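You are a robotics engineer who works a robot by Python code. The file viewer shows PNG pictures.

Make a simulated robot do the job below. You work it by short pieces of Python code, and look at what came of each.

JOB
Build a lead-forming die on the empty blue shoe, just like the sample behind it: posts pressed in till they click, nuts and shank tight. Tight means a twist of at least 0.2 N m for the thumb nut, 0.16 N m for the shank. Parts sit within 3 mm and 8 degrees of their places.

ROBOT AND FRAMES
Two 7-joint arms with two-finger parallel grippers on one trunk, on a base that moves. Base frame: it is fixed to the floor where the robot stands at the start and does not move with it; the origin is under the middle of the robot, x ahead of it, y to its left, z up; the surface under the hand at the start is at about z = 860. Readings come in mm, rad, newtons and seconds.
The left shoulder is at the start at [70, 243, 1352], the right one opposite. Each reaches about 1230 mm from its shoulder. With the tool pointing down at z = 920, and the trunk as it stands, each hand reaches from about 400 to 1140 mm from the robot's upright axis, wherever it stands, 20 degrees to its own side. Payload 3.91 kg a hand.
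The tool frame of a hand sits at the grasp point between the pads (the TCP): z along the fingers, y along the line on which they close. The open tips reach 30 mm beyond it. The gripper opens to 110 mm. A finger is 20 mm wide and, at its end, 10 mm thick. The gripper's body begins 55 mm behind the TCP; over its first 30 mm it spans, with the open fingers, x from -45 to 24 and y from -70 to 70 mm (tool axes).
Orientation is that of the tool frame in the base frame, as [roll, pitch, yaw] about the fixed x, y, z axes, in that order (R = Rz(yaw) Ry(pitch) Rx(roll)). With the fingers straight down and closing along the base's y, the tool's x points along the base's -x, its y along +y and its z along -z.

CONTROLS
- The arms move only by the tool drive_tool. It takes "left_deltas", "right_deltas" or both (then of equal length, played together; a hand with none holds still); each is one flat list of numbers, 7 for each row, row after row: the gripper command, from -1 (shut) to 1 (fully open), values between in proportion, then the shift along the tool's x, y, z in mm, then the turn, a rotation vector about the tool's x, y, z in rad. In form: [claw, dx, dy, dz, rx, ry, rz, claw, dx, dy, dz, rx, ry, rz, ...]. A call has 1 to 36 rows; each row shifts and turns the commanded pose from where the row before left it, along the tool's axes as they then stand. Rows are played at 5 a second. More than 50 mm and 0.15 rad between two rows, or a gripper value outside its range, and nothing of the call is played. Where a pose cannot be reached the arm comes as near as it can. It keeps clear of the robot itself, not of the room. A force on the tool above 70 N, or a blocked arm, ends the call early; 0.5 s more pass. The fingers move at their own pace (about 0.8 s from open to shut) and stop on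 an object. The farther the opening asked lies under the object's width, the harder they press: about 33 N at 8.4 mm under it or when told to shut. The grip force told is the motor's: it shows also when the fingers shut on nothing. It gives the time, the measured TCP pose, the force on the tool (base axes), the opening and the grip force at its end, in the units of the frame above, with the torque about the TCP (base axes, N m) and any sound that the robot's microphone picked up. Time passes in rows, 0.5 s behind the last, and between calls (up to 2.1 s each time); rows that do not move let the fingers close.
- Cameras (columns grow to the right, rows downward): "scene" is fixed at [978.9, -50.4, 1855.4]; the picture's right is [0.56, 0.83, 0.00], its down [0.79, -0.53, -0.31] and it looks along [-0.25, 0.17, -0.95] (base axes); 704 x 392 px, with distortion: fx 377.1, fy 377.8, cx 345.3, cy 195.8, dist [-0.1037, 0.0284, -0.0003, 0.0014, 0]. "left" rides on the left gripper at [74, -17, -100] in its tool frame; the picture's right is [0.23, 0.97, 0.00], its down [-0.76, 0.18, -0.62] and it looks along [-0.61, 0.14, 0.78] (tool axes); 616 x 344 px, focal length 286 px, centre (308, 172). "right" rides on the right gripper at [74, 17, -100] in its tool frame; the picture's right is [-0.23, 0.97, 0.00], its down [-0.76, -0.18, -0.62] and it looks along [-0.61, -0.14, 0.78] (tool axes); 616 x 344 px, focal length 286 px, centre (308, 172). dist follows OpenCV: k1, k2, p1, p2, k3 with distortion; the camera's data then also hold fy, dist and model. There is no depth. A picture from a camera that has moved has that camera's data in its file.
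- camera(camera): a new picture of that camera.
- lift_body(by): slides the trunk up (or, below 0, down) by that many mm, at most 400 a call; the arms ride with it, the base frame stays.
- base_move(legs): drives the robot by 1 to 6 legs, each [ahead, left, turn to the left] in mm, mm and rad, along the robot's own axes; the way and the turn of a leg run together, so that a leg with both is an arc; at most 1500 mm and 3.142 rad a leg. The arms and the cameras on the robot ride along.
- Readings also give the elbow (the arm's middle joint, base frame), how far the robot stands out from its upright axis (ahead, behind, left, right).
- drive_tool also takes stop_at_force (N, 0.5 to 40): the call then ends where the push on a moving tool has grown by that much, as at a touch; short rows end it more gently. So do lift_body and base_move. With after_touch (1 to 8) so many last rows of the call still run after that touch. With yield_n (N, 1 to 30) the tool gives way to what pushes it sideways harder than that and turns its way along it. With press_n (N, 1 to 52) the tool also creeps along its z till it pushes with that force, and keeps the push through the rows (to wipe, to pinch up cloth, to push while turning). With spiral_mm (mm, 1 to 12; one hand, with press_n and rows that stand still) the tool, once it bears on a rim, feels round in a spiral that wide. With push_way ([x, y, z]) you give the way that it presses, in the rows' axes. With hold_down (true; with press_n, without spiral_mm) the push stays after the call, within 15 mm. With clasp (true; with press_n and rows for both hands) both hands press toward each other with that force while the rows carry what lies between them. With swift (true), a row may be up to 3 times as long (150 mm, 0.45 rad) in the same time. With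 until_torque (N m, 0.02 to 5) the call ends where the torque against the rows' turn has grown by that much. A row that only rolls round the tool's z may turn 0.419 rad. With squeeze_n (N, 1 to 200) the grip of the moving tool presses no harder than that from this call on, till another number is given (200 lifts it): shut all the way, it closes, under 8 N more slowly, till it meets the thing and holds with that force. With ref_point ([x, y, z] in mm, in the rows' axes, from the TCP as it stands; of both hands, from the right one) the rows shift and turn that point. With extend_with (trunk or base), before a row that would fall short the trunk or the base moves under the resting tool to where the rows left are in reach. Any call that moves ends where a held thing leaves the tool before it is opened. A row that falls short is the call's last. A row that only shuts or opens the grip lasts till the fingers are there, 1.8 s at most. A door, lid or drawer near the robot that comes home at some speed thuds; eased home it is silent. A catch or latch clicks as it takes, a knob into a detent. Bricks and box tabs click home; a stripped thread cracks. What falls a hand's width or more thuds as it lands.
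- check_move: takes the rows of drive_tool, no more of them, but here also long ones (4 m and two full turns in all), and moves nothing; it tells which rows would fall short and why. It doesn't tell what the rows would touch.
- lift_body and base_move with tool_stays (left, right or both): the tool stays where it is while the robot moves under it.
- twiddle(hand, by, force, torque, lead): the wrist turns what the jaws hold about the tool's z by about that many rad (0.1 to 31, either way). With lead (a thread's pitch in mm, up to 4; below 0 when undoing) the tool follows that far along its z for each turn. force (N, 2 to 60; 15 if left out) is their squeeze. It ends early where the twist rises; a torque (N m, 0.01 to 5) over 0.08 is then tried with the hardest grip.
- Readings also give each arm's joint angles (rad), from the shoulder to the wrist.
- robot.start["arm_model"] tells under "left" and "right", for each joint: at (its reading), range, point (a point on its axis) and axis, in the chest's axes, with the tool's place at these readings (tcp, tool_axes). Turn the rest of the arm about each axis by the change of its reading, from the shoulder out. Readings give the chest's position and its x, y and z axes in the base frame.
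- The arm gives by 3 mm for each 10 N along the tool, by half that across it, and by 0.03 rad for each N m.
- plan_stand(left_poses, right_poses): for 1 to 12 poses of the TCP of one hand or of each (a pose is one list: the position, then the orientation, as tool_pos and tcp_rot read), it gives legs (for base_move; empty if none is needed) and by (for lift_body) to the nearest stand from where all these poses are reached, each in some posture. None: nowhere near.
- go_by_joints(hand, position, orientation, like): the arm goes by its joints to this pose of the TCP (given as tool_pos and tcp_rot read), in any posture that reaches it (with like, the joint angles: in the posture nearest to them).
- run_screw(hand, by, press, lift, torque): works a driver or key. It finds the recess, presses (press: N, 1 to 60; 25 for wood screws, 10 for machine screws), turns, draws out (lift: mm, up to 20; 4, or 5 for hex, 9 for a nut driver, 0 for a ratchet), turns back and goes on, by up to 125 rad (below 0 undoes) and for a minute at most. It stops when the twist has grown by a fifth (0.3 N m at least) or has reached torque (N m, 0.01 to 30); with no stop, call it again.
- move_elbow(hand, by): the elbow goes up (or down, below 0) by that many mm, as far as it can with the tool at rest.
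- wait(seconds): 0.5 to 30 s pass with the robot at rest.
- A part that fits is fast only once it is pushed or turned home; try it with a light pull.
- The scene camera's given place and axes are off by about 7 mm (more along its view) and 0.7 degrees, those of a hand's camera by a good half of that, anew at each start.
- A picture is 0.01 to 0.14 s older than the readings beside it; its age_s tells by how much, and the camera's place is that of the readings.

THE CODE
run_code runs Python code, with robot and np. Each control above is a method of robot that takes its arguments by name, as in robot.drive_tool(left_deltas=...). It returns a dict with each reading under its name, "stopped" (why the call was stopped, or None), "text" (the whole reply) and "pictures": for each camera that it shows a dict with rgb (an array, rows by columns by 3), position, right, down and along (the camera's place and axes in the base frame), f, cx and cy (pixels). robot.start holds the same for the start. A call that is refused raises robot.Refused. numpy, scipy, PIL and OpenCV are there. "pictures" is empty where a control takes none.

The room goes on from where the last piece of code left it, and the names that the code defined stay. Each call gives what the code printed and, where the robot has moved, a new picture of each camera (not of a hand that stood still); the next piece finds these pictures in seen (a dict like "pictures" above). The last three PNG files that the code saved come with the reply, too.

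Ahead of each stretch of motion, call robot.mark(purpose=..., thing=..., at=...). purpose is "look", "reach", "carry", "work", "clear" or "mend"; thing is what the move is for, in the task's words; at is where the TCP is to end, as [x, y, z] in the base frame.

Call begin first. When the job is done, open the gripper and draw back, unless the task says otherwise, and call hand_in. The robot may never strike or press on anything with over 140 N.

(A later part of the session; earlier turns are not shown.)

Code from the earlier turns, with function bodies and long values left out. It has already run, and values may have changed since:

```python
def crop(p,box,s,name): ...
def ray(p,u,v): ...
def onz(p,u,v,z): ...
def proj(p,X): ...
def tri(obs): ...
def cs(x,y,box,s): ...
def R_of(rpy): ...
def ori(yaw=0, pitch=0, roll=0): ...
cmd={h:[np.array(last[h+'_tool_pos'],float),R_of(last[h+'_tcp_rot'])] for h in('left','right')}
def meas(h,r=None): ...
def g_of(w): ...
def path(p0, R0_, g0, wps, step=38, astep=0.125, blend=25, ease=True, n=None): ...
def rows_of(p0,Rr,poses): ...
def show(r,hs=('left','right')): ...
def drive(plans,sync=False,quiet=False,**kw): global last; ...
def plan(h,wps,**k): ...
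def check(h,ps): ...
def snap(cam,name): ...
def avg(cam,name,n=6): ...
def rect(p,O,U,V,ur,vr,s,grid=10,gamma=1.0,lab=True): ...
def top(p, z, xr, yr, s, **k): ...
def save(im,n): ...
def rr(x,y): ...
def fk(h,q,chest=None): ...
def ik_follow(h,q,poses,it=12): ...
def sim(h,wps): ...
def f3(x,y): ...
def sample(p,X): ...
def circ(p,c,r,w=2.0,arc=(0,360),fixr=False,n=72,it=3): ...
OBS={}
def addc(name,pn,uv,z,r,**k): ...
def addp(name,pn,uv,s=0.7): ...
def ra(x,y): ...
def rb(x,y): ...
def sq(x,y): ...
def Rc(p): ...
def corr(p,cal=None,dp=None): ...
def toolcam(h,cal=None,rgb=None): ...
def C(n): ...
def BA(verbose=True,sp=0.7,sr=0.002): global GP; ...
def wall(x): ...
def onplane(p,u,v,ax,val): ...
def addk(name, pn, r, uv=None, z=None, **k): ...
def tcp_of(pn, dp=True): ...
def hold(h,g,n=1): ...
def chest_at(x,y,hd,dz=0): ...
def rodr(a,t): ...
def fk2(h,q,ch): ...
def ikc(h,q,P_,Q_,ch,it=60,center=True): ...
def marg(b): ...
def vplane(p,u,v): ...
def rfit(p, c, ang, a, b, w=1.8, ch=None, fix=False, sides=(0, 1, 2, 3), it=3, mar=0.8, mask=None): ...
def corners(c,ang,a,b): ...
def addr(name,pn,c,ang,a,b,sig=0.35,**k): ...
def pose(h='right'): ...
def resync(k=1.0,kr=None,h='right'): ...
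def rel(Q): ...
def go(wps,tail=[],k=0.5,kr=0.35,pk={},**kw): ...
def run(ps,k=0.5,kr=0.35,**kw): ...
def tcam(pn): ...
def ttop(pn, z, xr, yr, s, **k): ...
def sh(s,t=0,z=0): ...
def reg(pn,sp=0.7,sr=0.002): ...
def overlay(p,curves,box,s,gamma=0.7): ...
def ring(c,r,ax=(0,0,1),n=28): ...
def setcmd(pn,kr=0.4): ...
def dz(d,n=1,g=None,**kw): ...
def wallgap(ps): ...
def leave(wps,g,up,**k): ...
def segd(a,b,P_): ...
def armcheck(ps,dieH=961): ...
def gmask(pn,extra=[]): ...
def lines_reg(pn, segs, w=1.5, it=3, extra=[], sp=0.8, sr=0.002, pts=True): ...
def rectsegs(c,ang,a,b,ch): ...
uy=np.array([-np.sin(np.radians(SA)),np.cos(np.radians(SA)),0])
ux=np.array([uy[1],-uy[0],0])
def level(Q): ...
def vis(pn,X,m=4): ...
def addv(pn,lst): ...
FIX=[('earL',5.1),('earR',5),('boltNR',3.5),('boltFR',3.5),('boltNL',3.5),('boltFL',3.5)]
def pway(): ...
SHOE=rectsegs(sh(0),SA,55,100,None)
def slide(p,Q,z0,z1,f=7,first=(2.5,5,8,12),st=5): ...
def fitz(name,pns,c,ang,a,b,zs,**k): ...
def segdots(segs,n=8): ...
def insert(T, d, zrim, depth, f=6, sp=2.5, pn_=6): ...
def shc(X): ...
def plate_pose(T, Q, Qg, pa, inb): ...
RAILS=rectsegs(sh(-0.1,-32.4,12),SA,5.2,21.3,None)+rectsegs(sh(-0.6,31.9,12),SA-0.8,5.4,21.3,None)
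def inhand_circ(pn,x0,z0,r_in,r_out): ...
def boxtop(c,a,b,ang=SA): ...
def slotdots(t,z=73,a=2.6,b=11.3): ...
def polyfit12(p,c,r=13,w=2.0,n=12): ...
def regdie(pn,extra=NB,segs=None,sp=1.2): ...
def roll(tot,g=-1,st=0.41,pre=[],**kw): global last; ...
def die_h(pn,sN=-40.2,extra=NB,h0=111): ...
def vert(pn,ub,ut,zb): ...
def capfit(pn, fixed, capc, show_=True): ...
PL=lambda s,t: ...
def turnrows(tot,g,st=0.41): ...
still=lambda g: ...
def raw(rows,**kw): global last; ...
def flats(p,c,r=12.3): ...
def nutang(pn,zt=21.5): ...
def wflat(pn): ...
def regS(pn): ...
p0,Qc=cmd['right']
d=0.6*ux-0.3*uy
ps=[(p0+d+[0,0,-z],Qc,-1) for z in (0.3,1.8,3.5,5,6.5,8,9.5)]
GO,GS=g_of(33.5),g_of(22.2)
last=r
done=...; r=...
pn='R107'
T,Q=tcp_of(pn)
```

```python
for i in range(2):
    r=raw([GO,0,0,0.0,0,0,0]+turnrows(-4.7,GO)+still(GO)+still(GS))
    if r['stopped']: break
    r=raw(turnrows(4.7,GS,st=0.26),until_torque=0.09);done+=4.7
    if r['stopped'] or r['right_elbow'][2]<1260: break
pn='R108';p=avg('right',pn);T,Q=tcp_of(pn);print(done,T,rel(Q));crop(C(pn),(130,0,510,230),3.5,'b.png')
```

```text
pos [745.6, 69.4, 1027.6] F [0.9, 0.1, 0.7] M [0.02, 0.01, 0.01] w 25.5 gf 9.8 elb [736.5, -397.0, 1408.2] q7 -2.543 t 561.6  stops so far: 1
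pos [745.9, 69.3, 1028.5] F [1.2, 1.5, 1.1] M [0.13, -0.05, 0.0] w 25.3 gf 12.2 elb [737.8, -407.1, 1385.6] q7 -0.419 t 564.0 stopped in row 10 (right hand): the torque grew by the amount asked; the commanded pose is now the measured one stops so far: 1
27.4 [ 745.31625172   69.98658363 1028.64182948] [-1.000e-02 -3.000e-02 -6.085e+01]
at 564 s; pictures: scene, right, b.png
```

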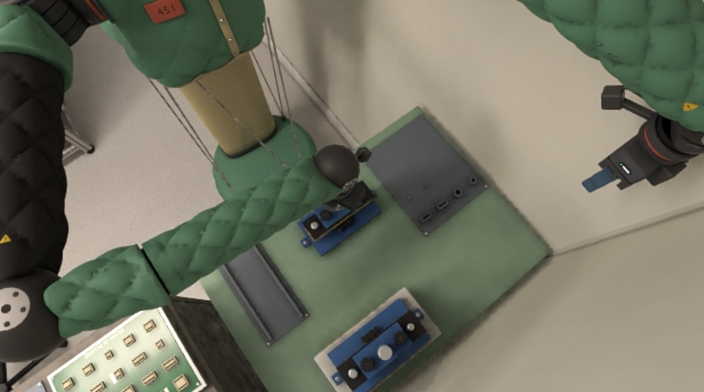

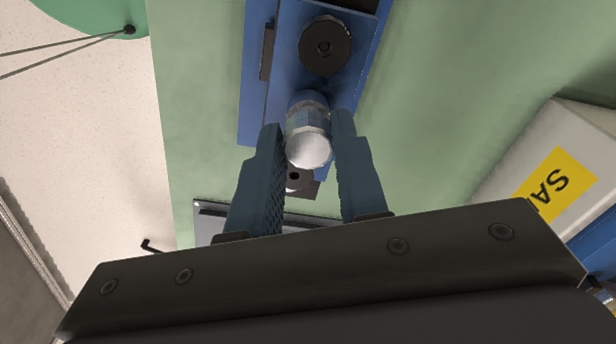

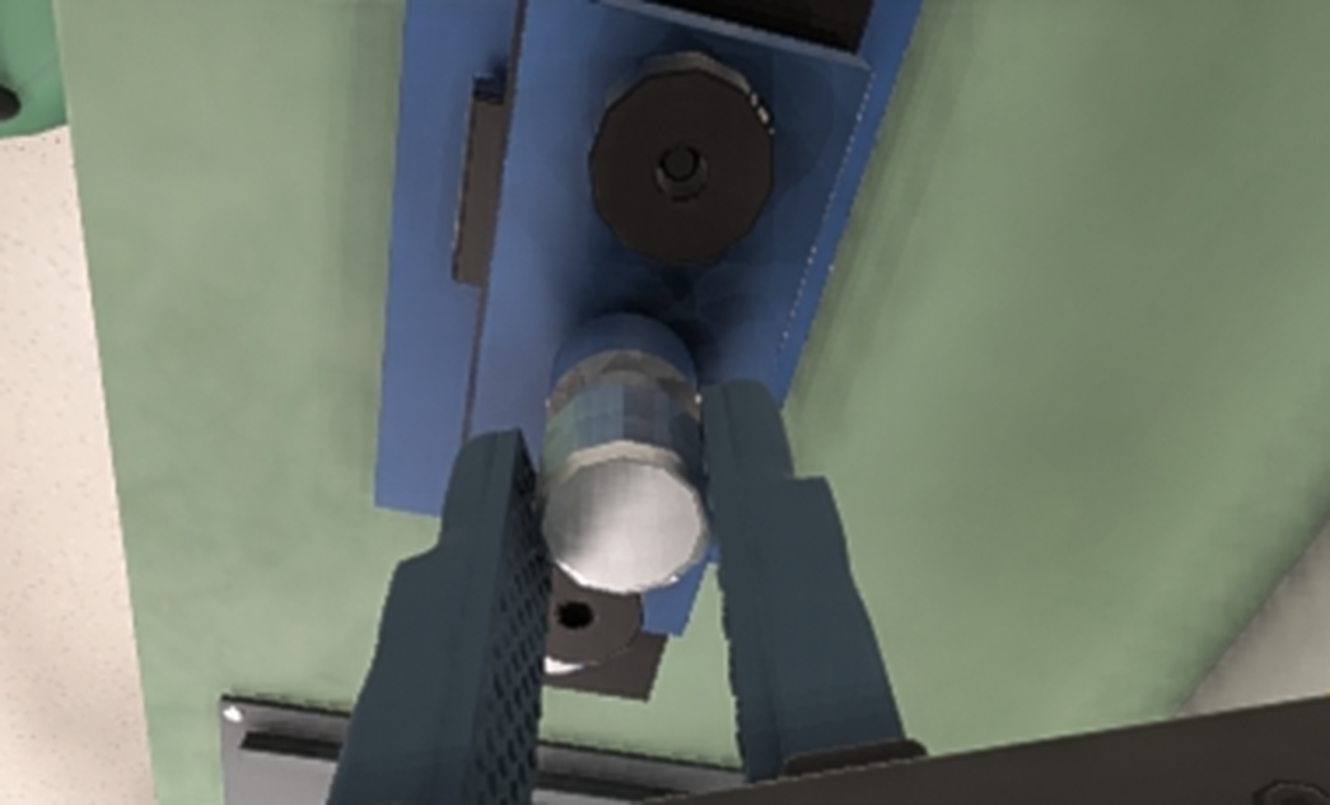

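```python
robot.mark(purpose='work',thing='shank',at=[745.4,69.5,1028.0])
r=raw(still(-1)+[-1,0,0,0,0,0,0.08]*2)
hist=[r['right_moment'][2]]
for i in range(6):
    m=hist[-1]
    if m>=0.26 or r['stopped'] or r['right_elbow'][2]<1260: break
    st=0.24 if m<0.17 else 0.15 if m<0.22 else 0.08
    n=2 if st>0.1 else 1;r=raw([-1,0,0,0,0,0,st/n]*n);hist.append(r['right_moment'][2])
r=robot.wait(seconds=0.5);last=r;print(hist,r['right_moment'])
pn='R109';p=avg('right',pn);T,Q=tcp_of(pn);print(T,rel(Q))
```

```text
pos [745.8, 69.2, 1028.4] F [1.5, 2.5, 0.9] M [0.0, -0.04, 0.13] w 24.8 gf 31.7 elb [735.5, -405.3, 1379.1] q7 -0.262 t 565.2  stops so far: 1
pos [745.9, 69.0, 1028.4] F [1.8, 1.9, 0.9] M [-0.02, 0.0, 0.26] w 24.8 gf 31.8 elb [737.2, -409.9, 1375.7] q7 -0.028 t 565.9  stops so far: 1
[0.13, 0.26] [0.02, 0.05, 0.25]
[ 744.77471194   68.17261682 1027.9369719 ] [-1.100e-01 -8.000e-02 -8.342e+01]
at 566 s; pictures: scene, right
```

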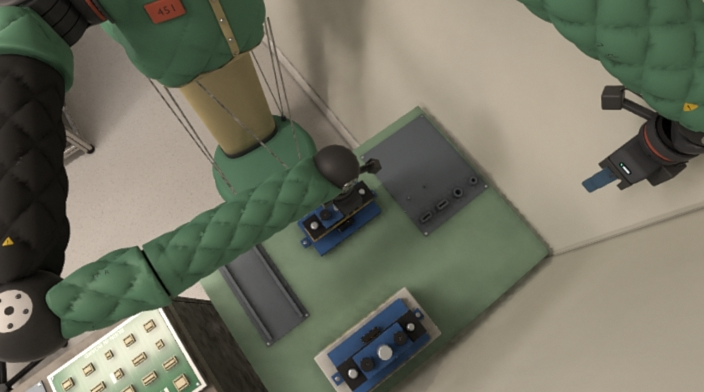

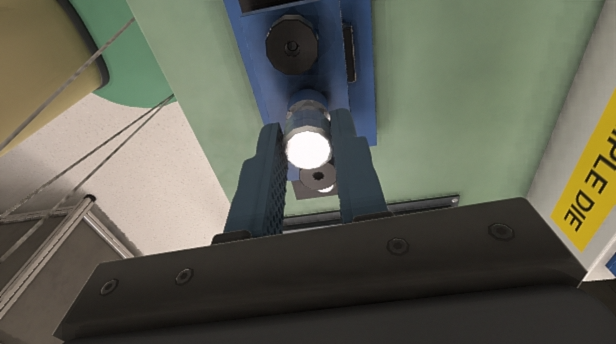

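```python
fin=np.array([625,55,1085.]);QF=ori(0,18)
o,ps=leave([(np.array([700,64,1082.]),ori(-52,4),g_of(60)),(fin,QF,g_of(70))],g_of(40),36,step=38,blend=10,astep=0.135)
print([p.round(0) for p,q,g in ps]);check('right',o+ps);armcheck(ps)
oo=ik_follow('right',last['right_joint angles'],ps,it=6);print([np.round(x[1]) for x in oo][::3])
```

```text
[array([ 745.,   68., 1048.]), array([ 739.,   68., 1066.]), array([ 729.,   67., 1070.]), array([ 718.,   66., 1075.]), array([ 708.,   65., 1079.]), array([ 698.,   64., 1082.]), array([ 687.,   62., 1083.]), array([ 677.,   61., 1083.]), array([ 667.,   60., 1083.]), array([ 657.,   59., 1084.]), array([ 646.,   58., 1084.]), array([ 636.,   56., 1085.]), array([ 629.,   55., 1085.]), array([ 625.,   55., 1085.])]
15 rows: every row is in reach
axis gap to cabinet/die [346. 275.] end elbow [ 738. -373. 1468.] q [ 1.8   0.3  -2.01  2.36 -1.97  1.32 -1.01]
[array([ 737., -410., 1384.]), array([ 737., -406., 1409.]), array([ 738., -396., 1429.]), array([ 739., -383., 1448.]), array([ 739., -370., 1467.])]
at 566 s; pictures: scene
```

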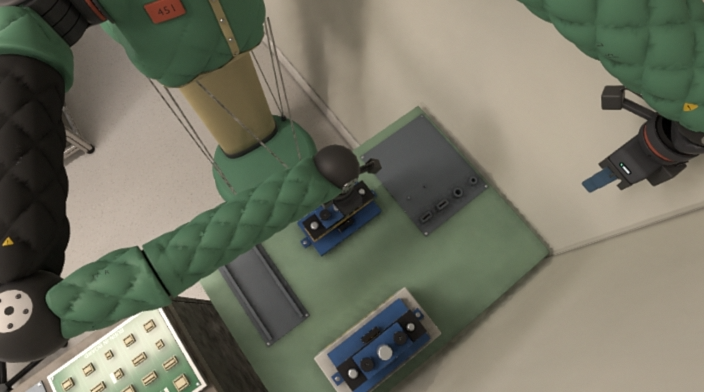

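```python
robot.mark(purpose='clear',thing='shank',at=[float(v) for v in fin])
run(o,k=0,kr=0);r=run(ps,k=0.5)
pn='R110';p=avg('right',pn,n=8);s=avg('scene','S11',n=10)
save(overlay(C(pn),[],(0,0,616,344),2.2,gamma=0.7),'a.png')
a=overlay(s,[],(285,160,395,270),6,gamma=0.65);b=overlay(s,[],(322,282,432,392),6,gamma=0.65);save(np.hstack([a,b]),'b.png')
```

```text
TCP [ 745.07   68.6  1027.02] rot [-3.000e-02 -2.400e-01 -8.401e+01] err [ 0.27  0.42 -0.91] [-0.16 -0.09 -0.6 ]
right pos [ 744.7   68.2 1028.2] rel.rot [-2.000e-02 -2.300e-01 -8.374e+01] F [0.7, 0.1, -0.6] M [0.01, -0.03, 0.0] w 39.7 gf 0.1 elb [737.2, -409.9, 1375.7] q [1.614, 0.375, -1.902, 2.023, -1.686, 1.274, -0.017]
t 566.9 chest [165.4, 0.5, 1366.1] stopped: None | right joints allow a turn about the tool's z of: [3.316, -2.967] / stops so far: 1
TCP [ 625.23   59.06 1083.67] rot [ -0.04 -18.04  -0.55] err [ 0.23  4.06 -1.33] [-0.04 -0.04 -0.56]
right pos [ 624.9   57.8 1084.9] rel.rot [ -0.21 -17.99  -0.49] F [0.8, -0.3, -0.6] M [0.02, 0.02, 0.01] w 69.7 gf 0.0 elb [739.4, -361.4, 1464.3] q [1.805, 0.286, -1.984, 2.377, -1.955, 1.342, -0.977]
t 570.5 chest [164.1, 0.5, 1360.3] stopped: None | right joints allow a turn about the tool's z of: [4.363, -2.269] / stops so far: 1
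at 571 s; pictures: scene, right, a.png, b.png
```

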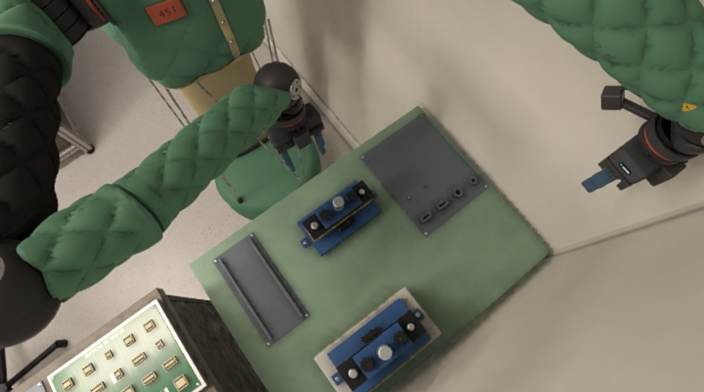

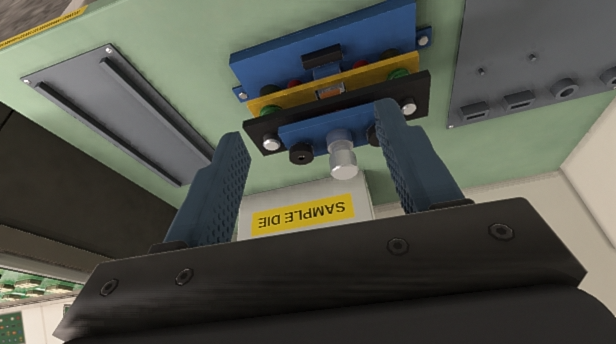

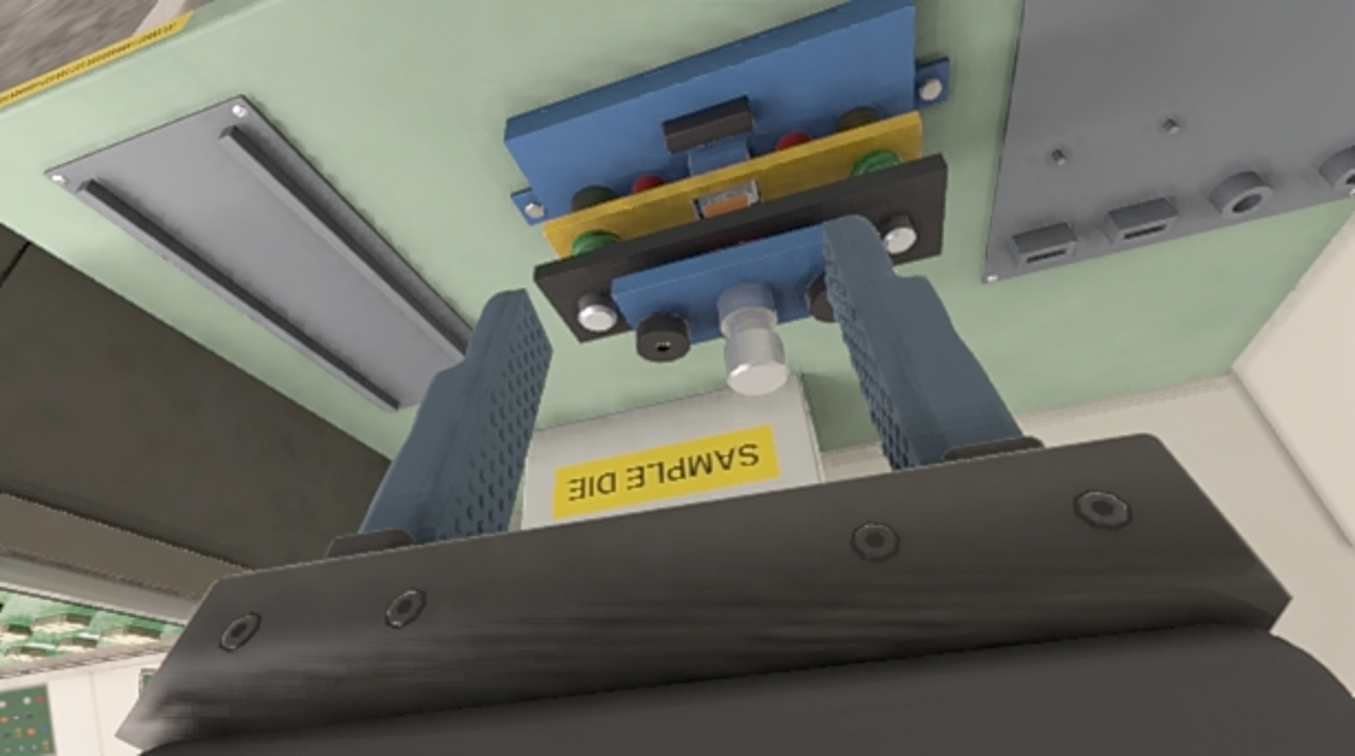

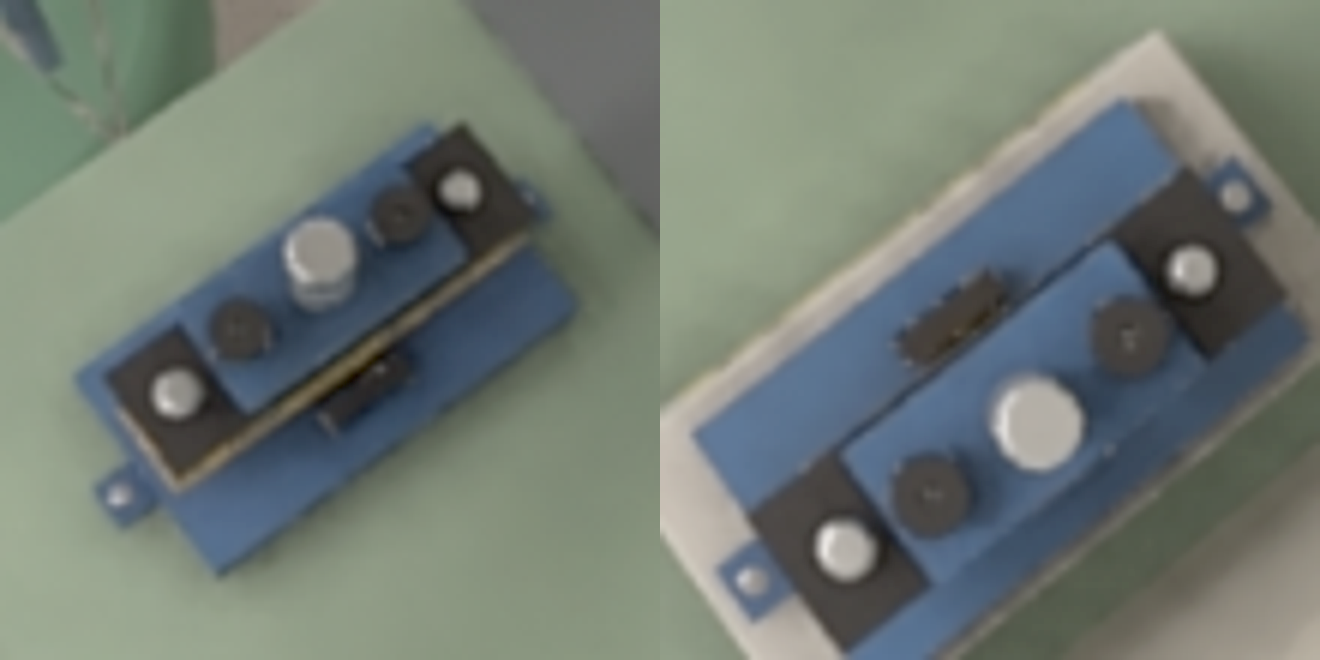

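```python
pn='R110';addv(pn,FIX+[('rkNL',3.5),('rkNR',3.5)]);print([k[0] for k in OBS if k[1]==pn])
T,Q=lines_reg(pn,[SHOE[1]],sp=1.5,w=2.5);p=C(pn)
cur=boxtop(sh(0,0,34),23,95)[1:3]+boxtop(sh(0,0,73),27,93.5)+boxtop(sh(0,0,93),25,54.7)+[ring(sh(s_,0,109),12.4,n=16) for s_ in(40,-40)]+[ring(sh(0,0,135.8),12.5,n=20),ring(sh(0,0,93),12.5,n=20),ring(sh(72,0,82),5.5,n=10),ring(sh(-72,0,82),6.5,n=10),np.linspace(sh(-11,-13,39),sh(11,-13,39),8)]+segdots(RAILS[:4],5)
save(overlay(p,cur,(222,0,446,190),6,gamma=0.6),'a.png')
save(overlay(p,[],(222,0,446,190),6,gamma=0.6),'b.png')
print('shank top',[np.round(v,2) for v in circ(p,sh(0,0,135),12.4,w=2)],shc(circ(p,sh(0,0,135),12.4,w=2)[0]))
```

```text
skip boltFR [906.8 241.8 863.2] 3.06 0.32
skip rkNL [ 655.5 -152.   862.9] 2.63 0.22
skip rkNR [ 663.1 -268.4  862.9] 2.47 0.23
['earL', 'earR']
lreg R110 66 2 dp [-0.13 -1.33  0.61] [ 0.   -0.01 -0.06] edge rms mm 0.24 TCP [ 625.1    57.72 1084.28] [ -0.04 -18.06  -0.61]
shank top [array([ 745.7 ,   69.23, 1013.23]), np.float64(12.87), np.float64(0.28)] [1.00e-01 3.30e-01 1.35e+02]
at 571 s; pictures: a.png, b.png
```

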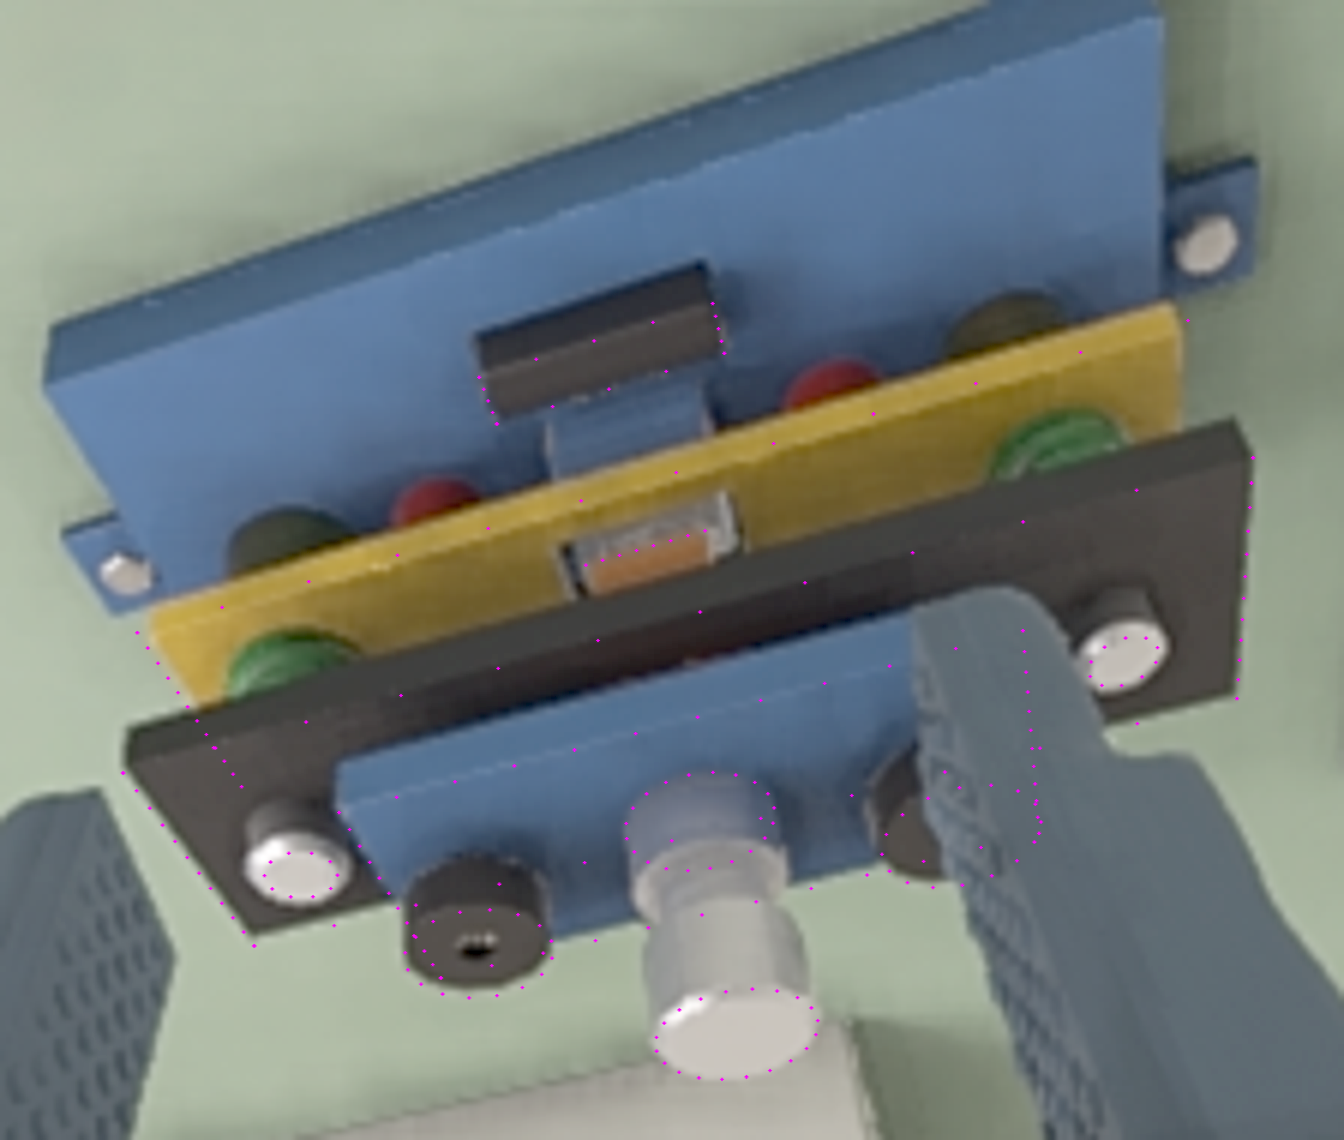

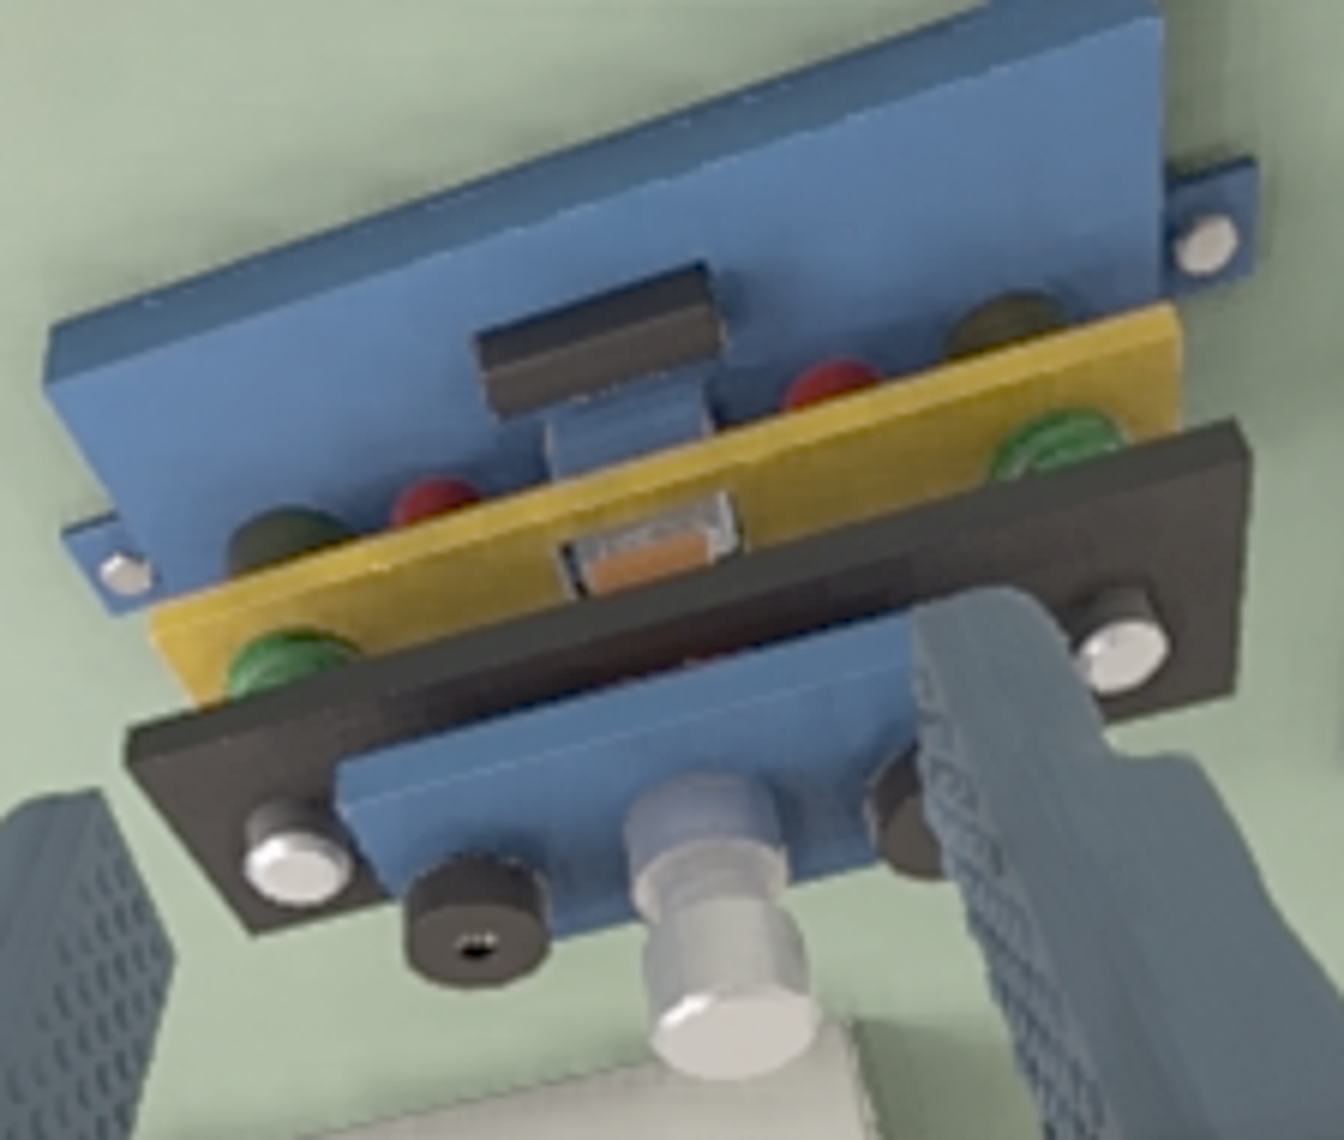

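Request:
hand_in()

```text
Handed in.
```

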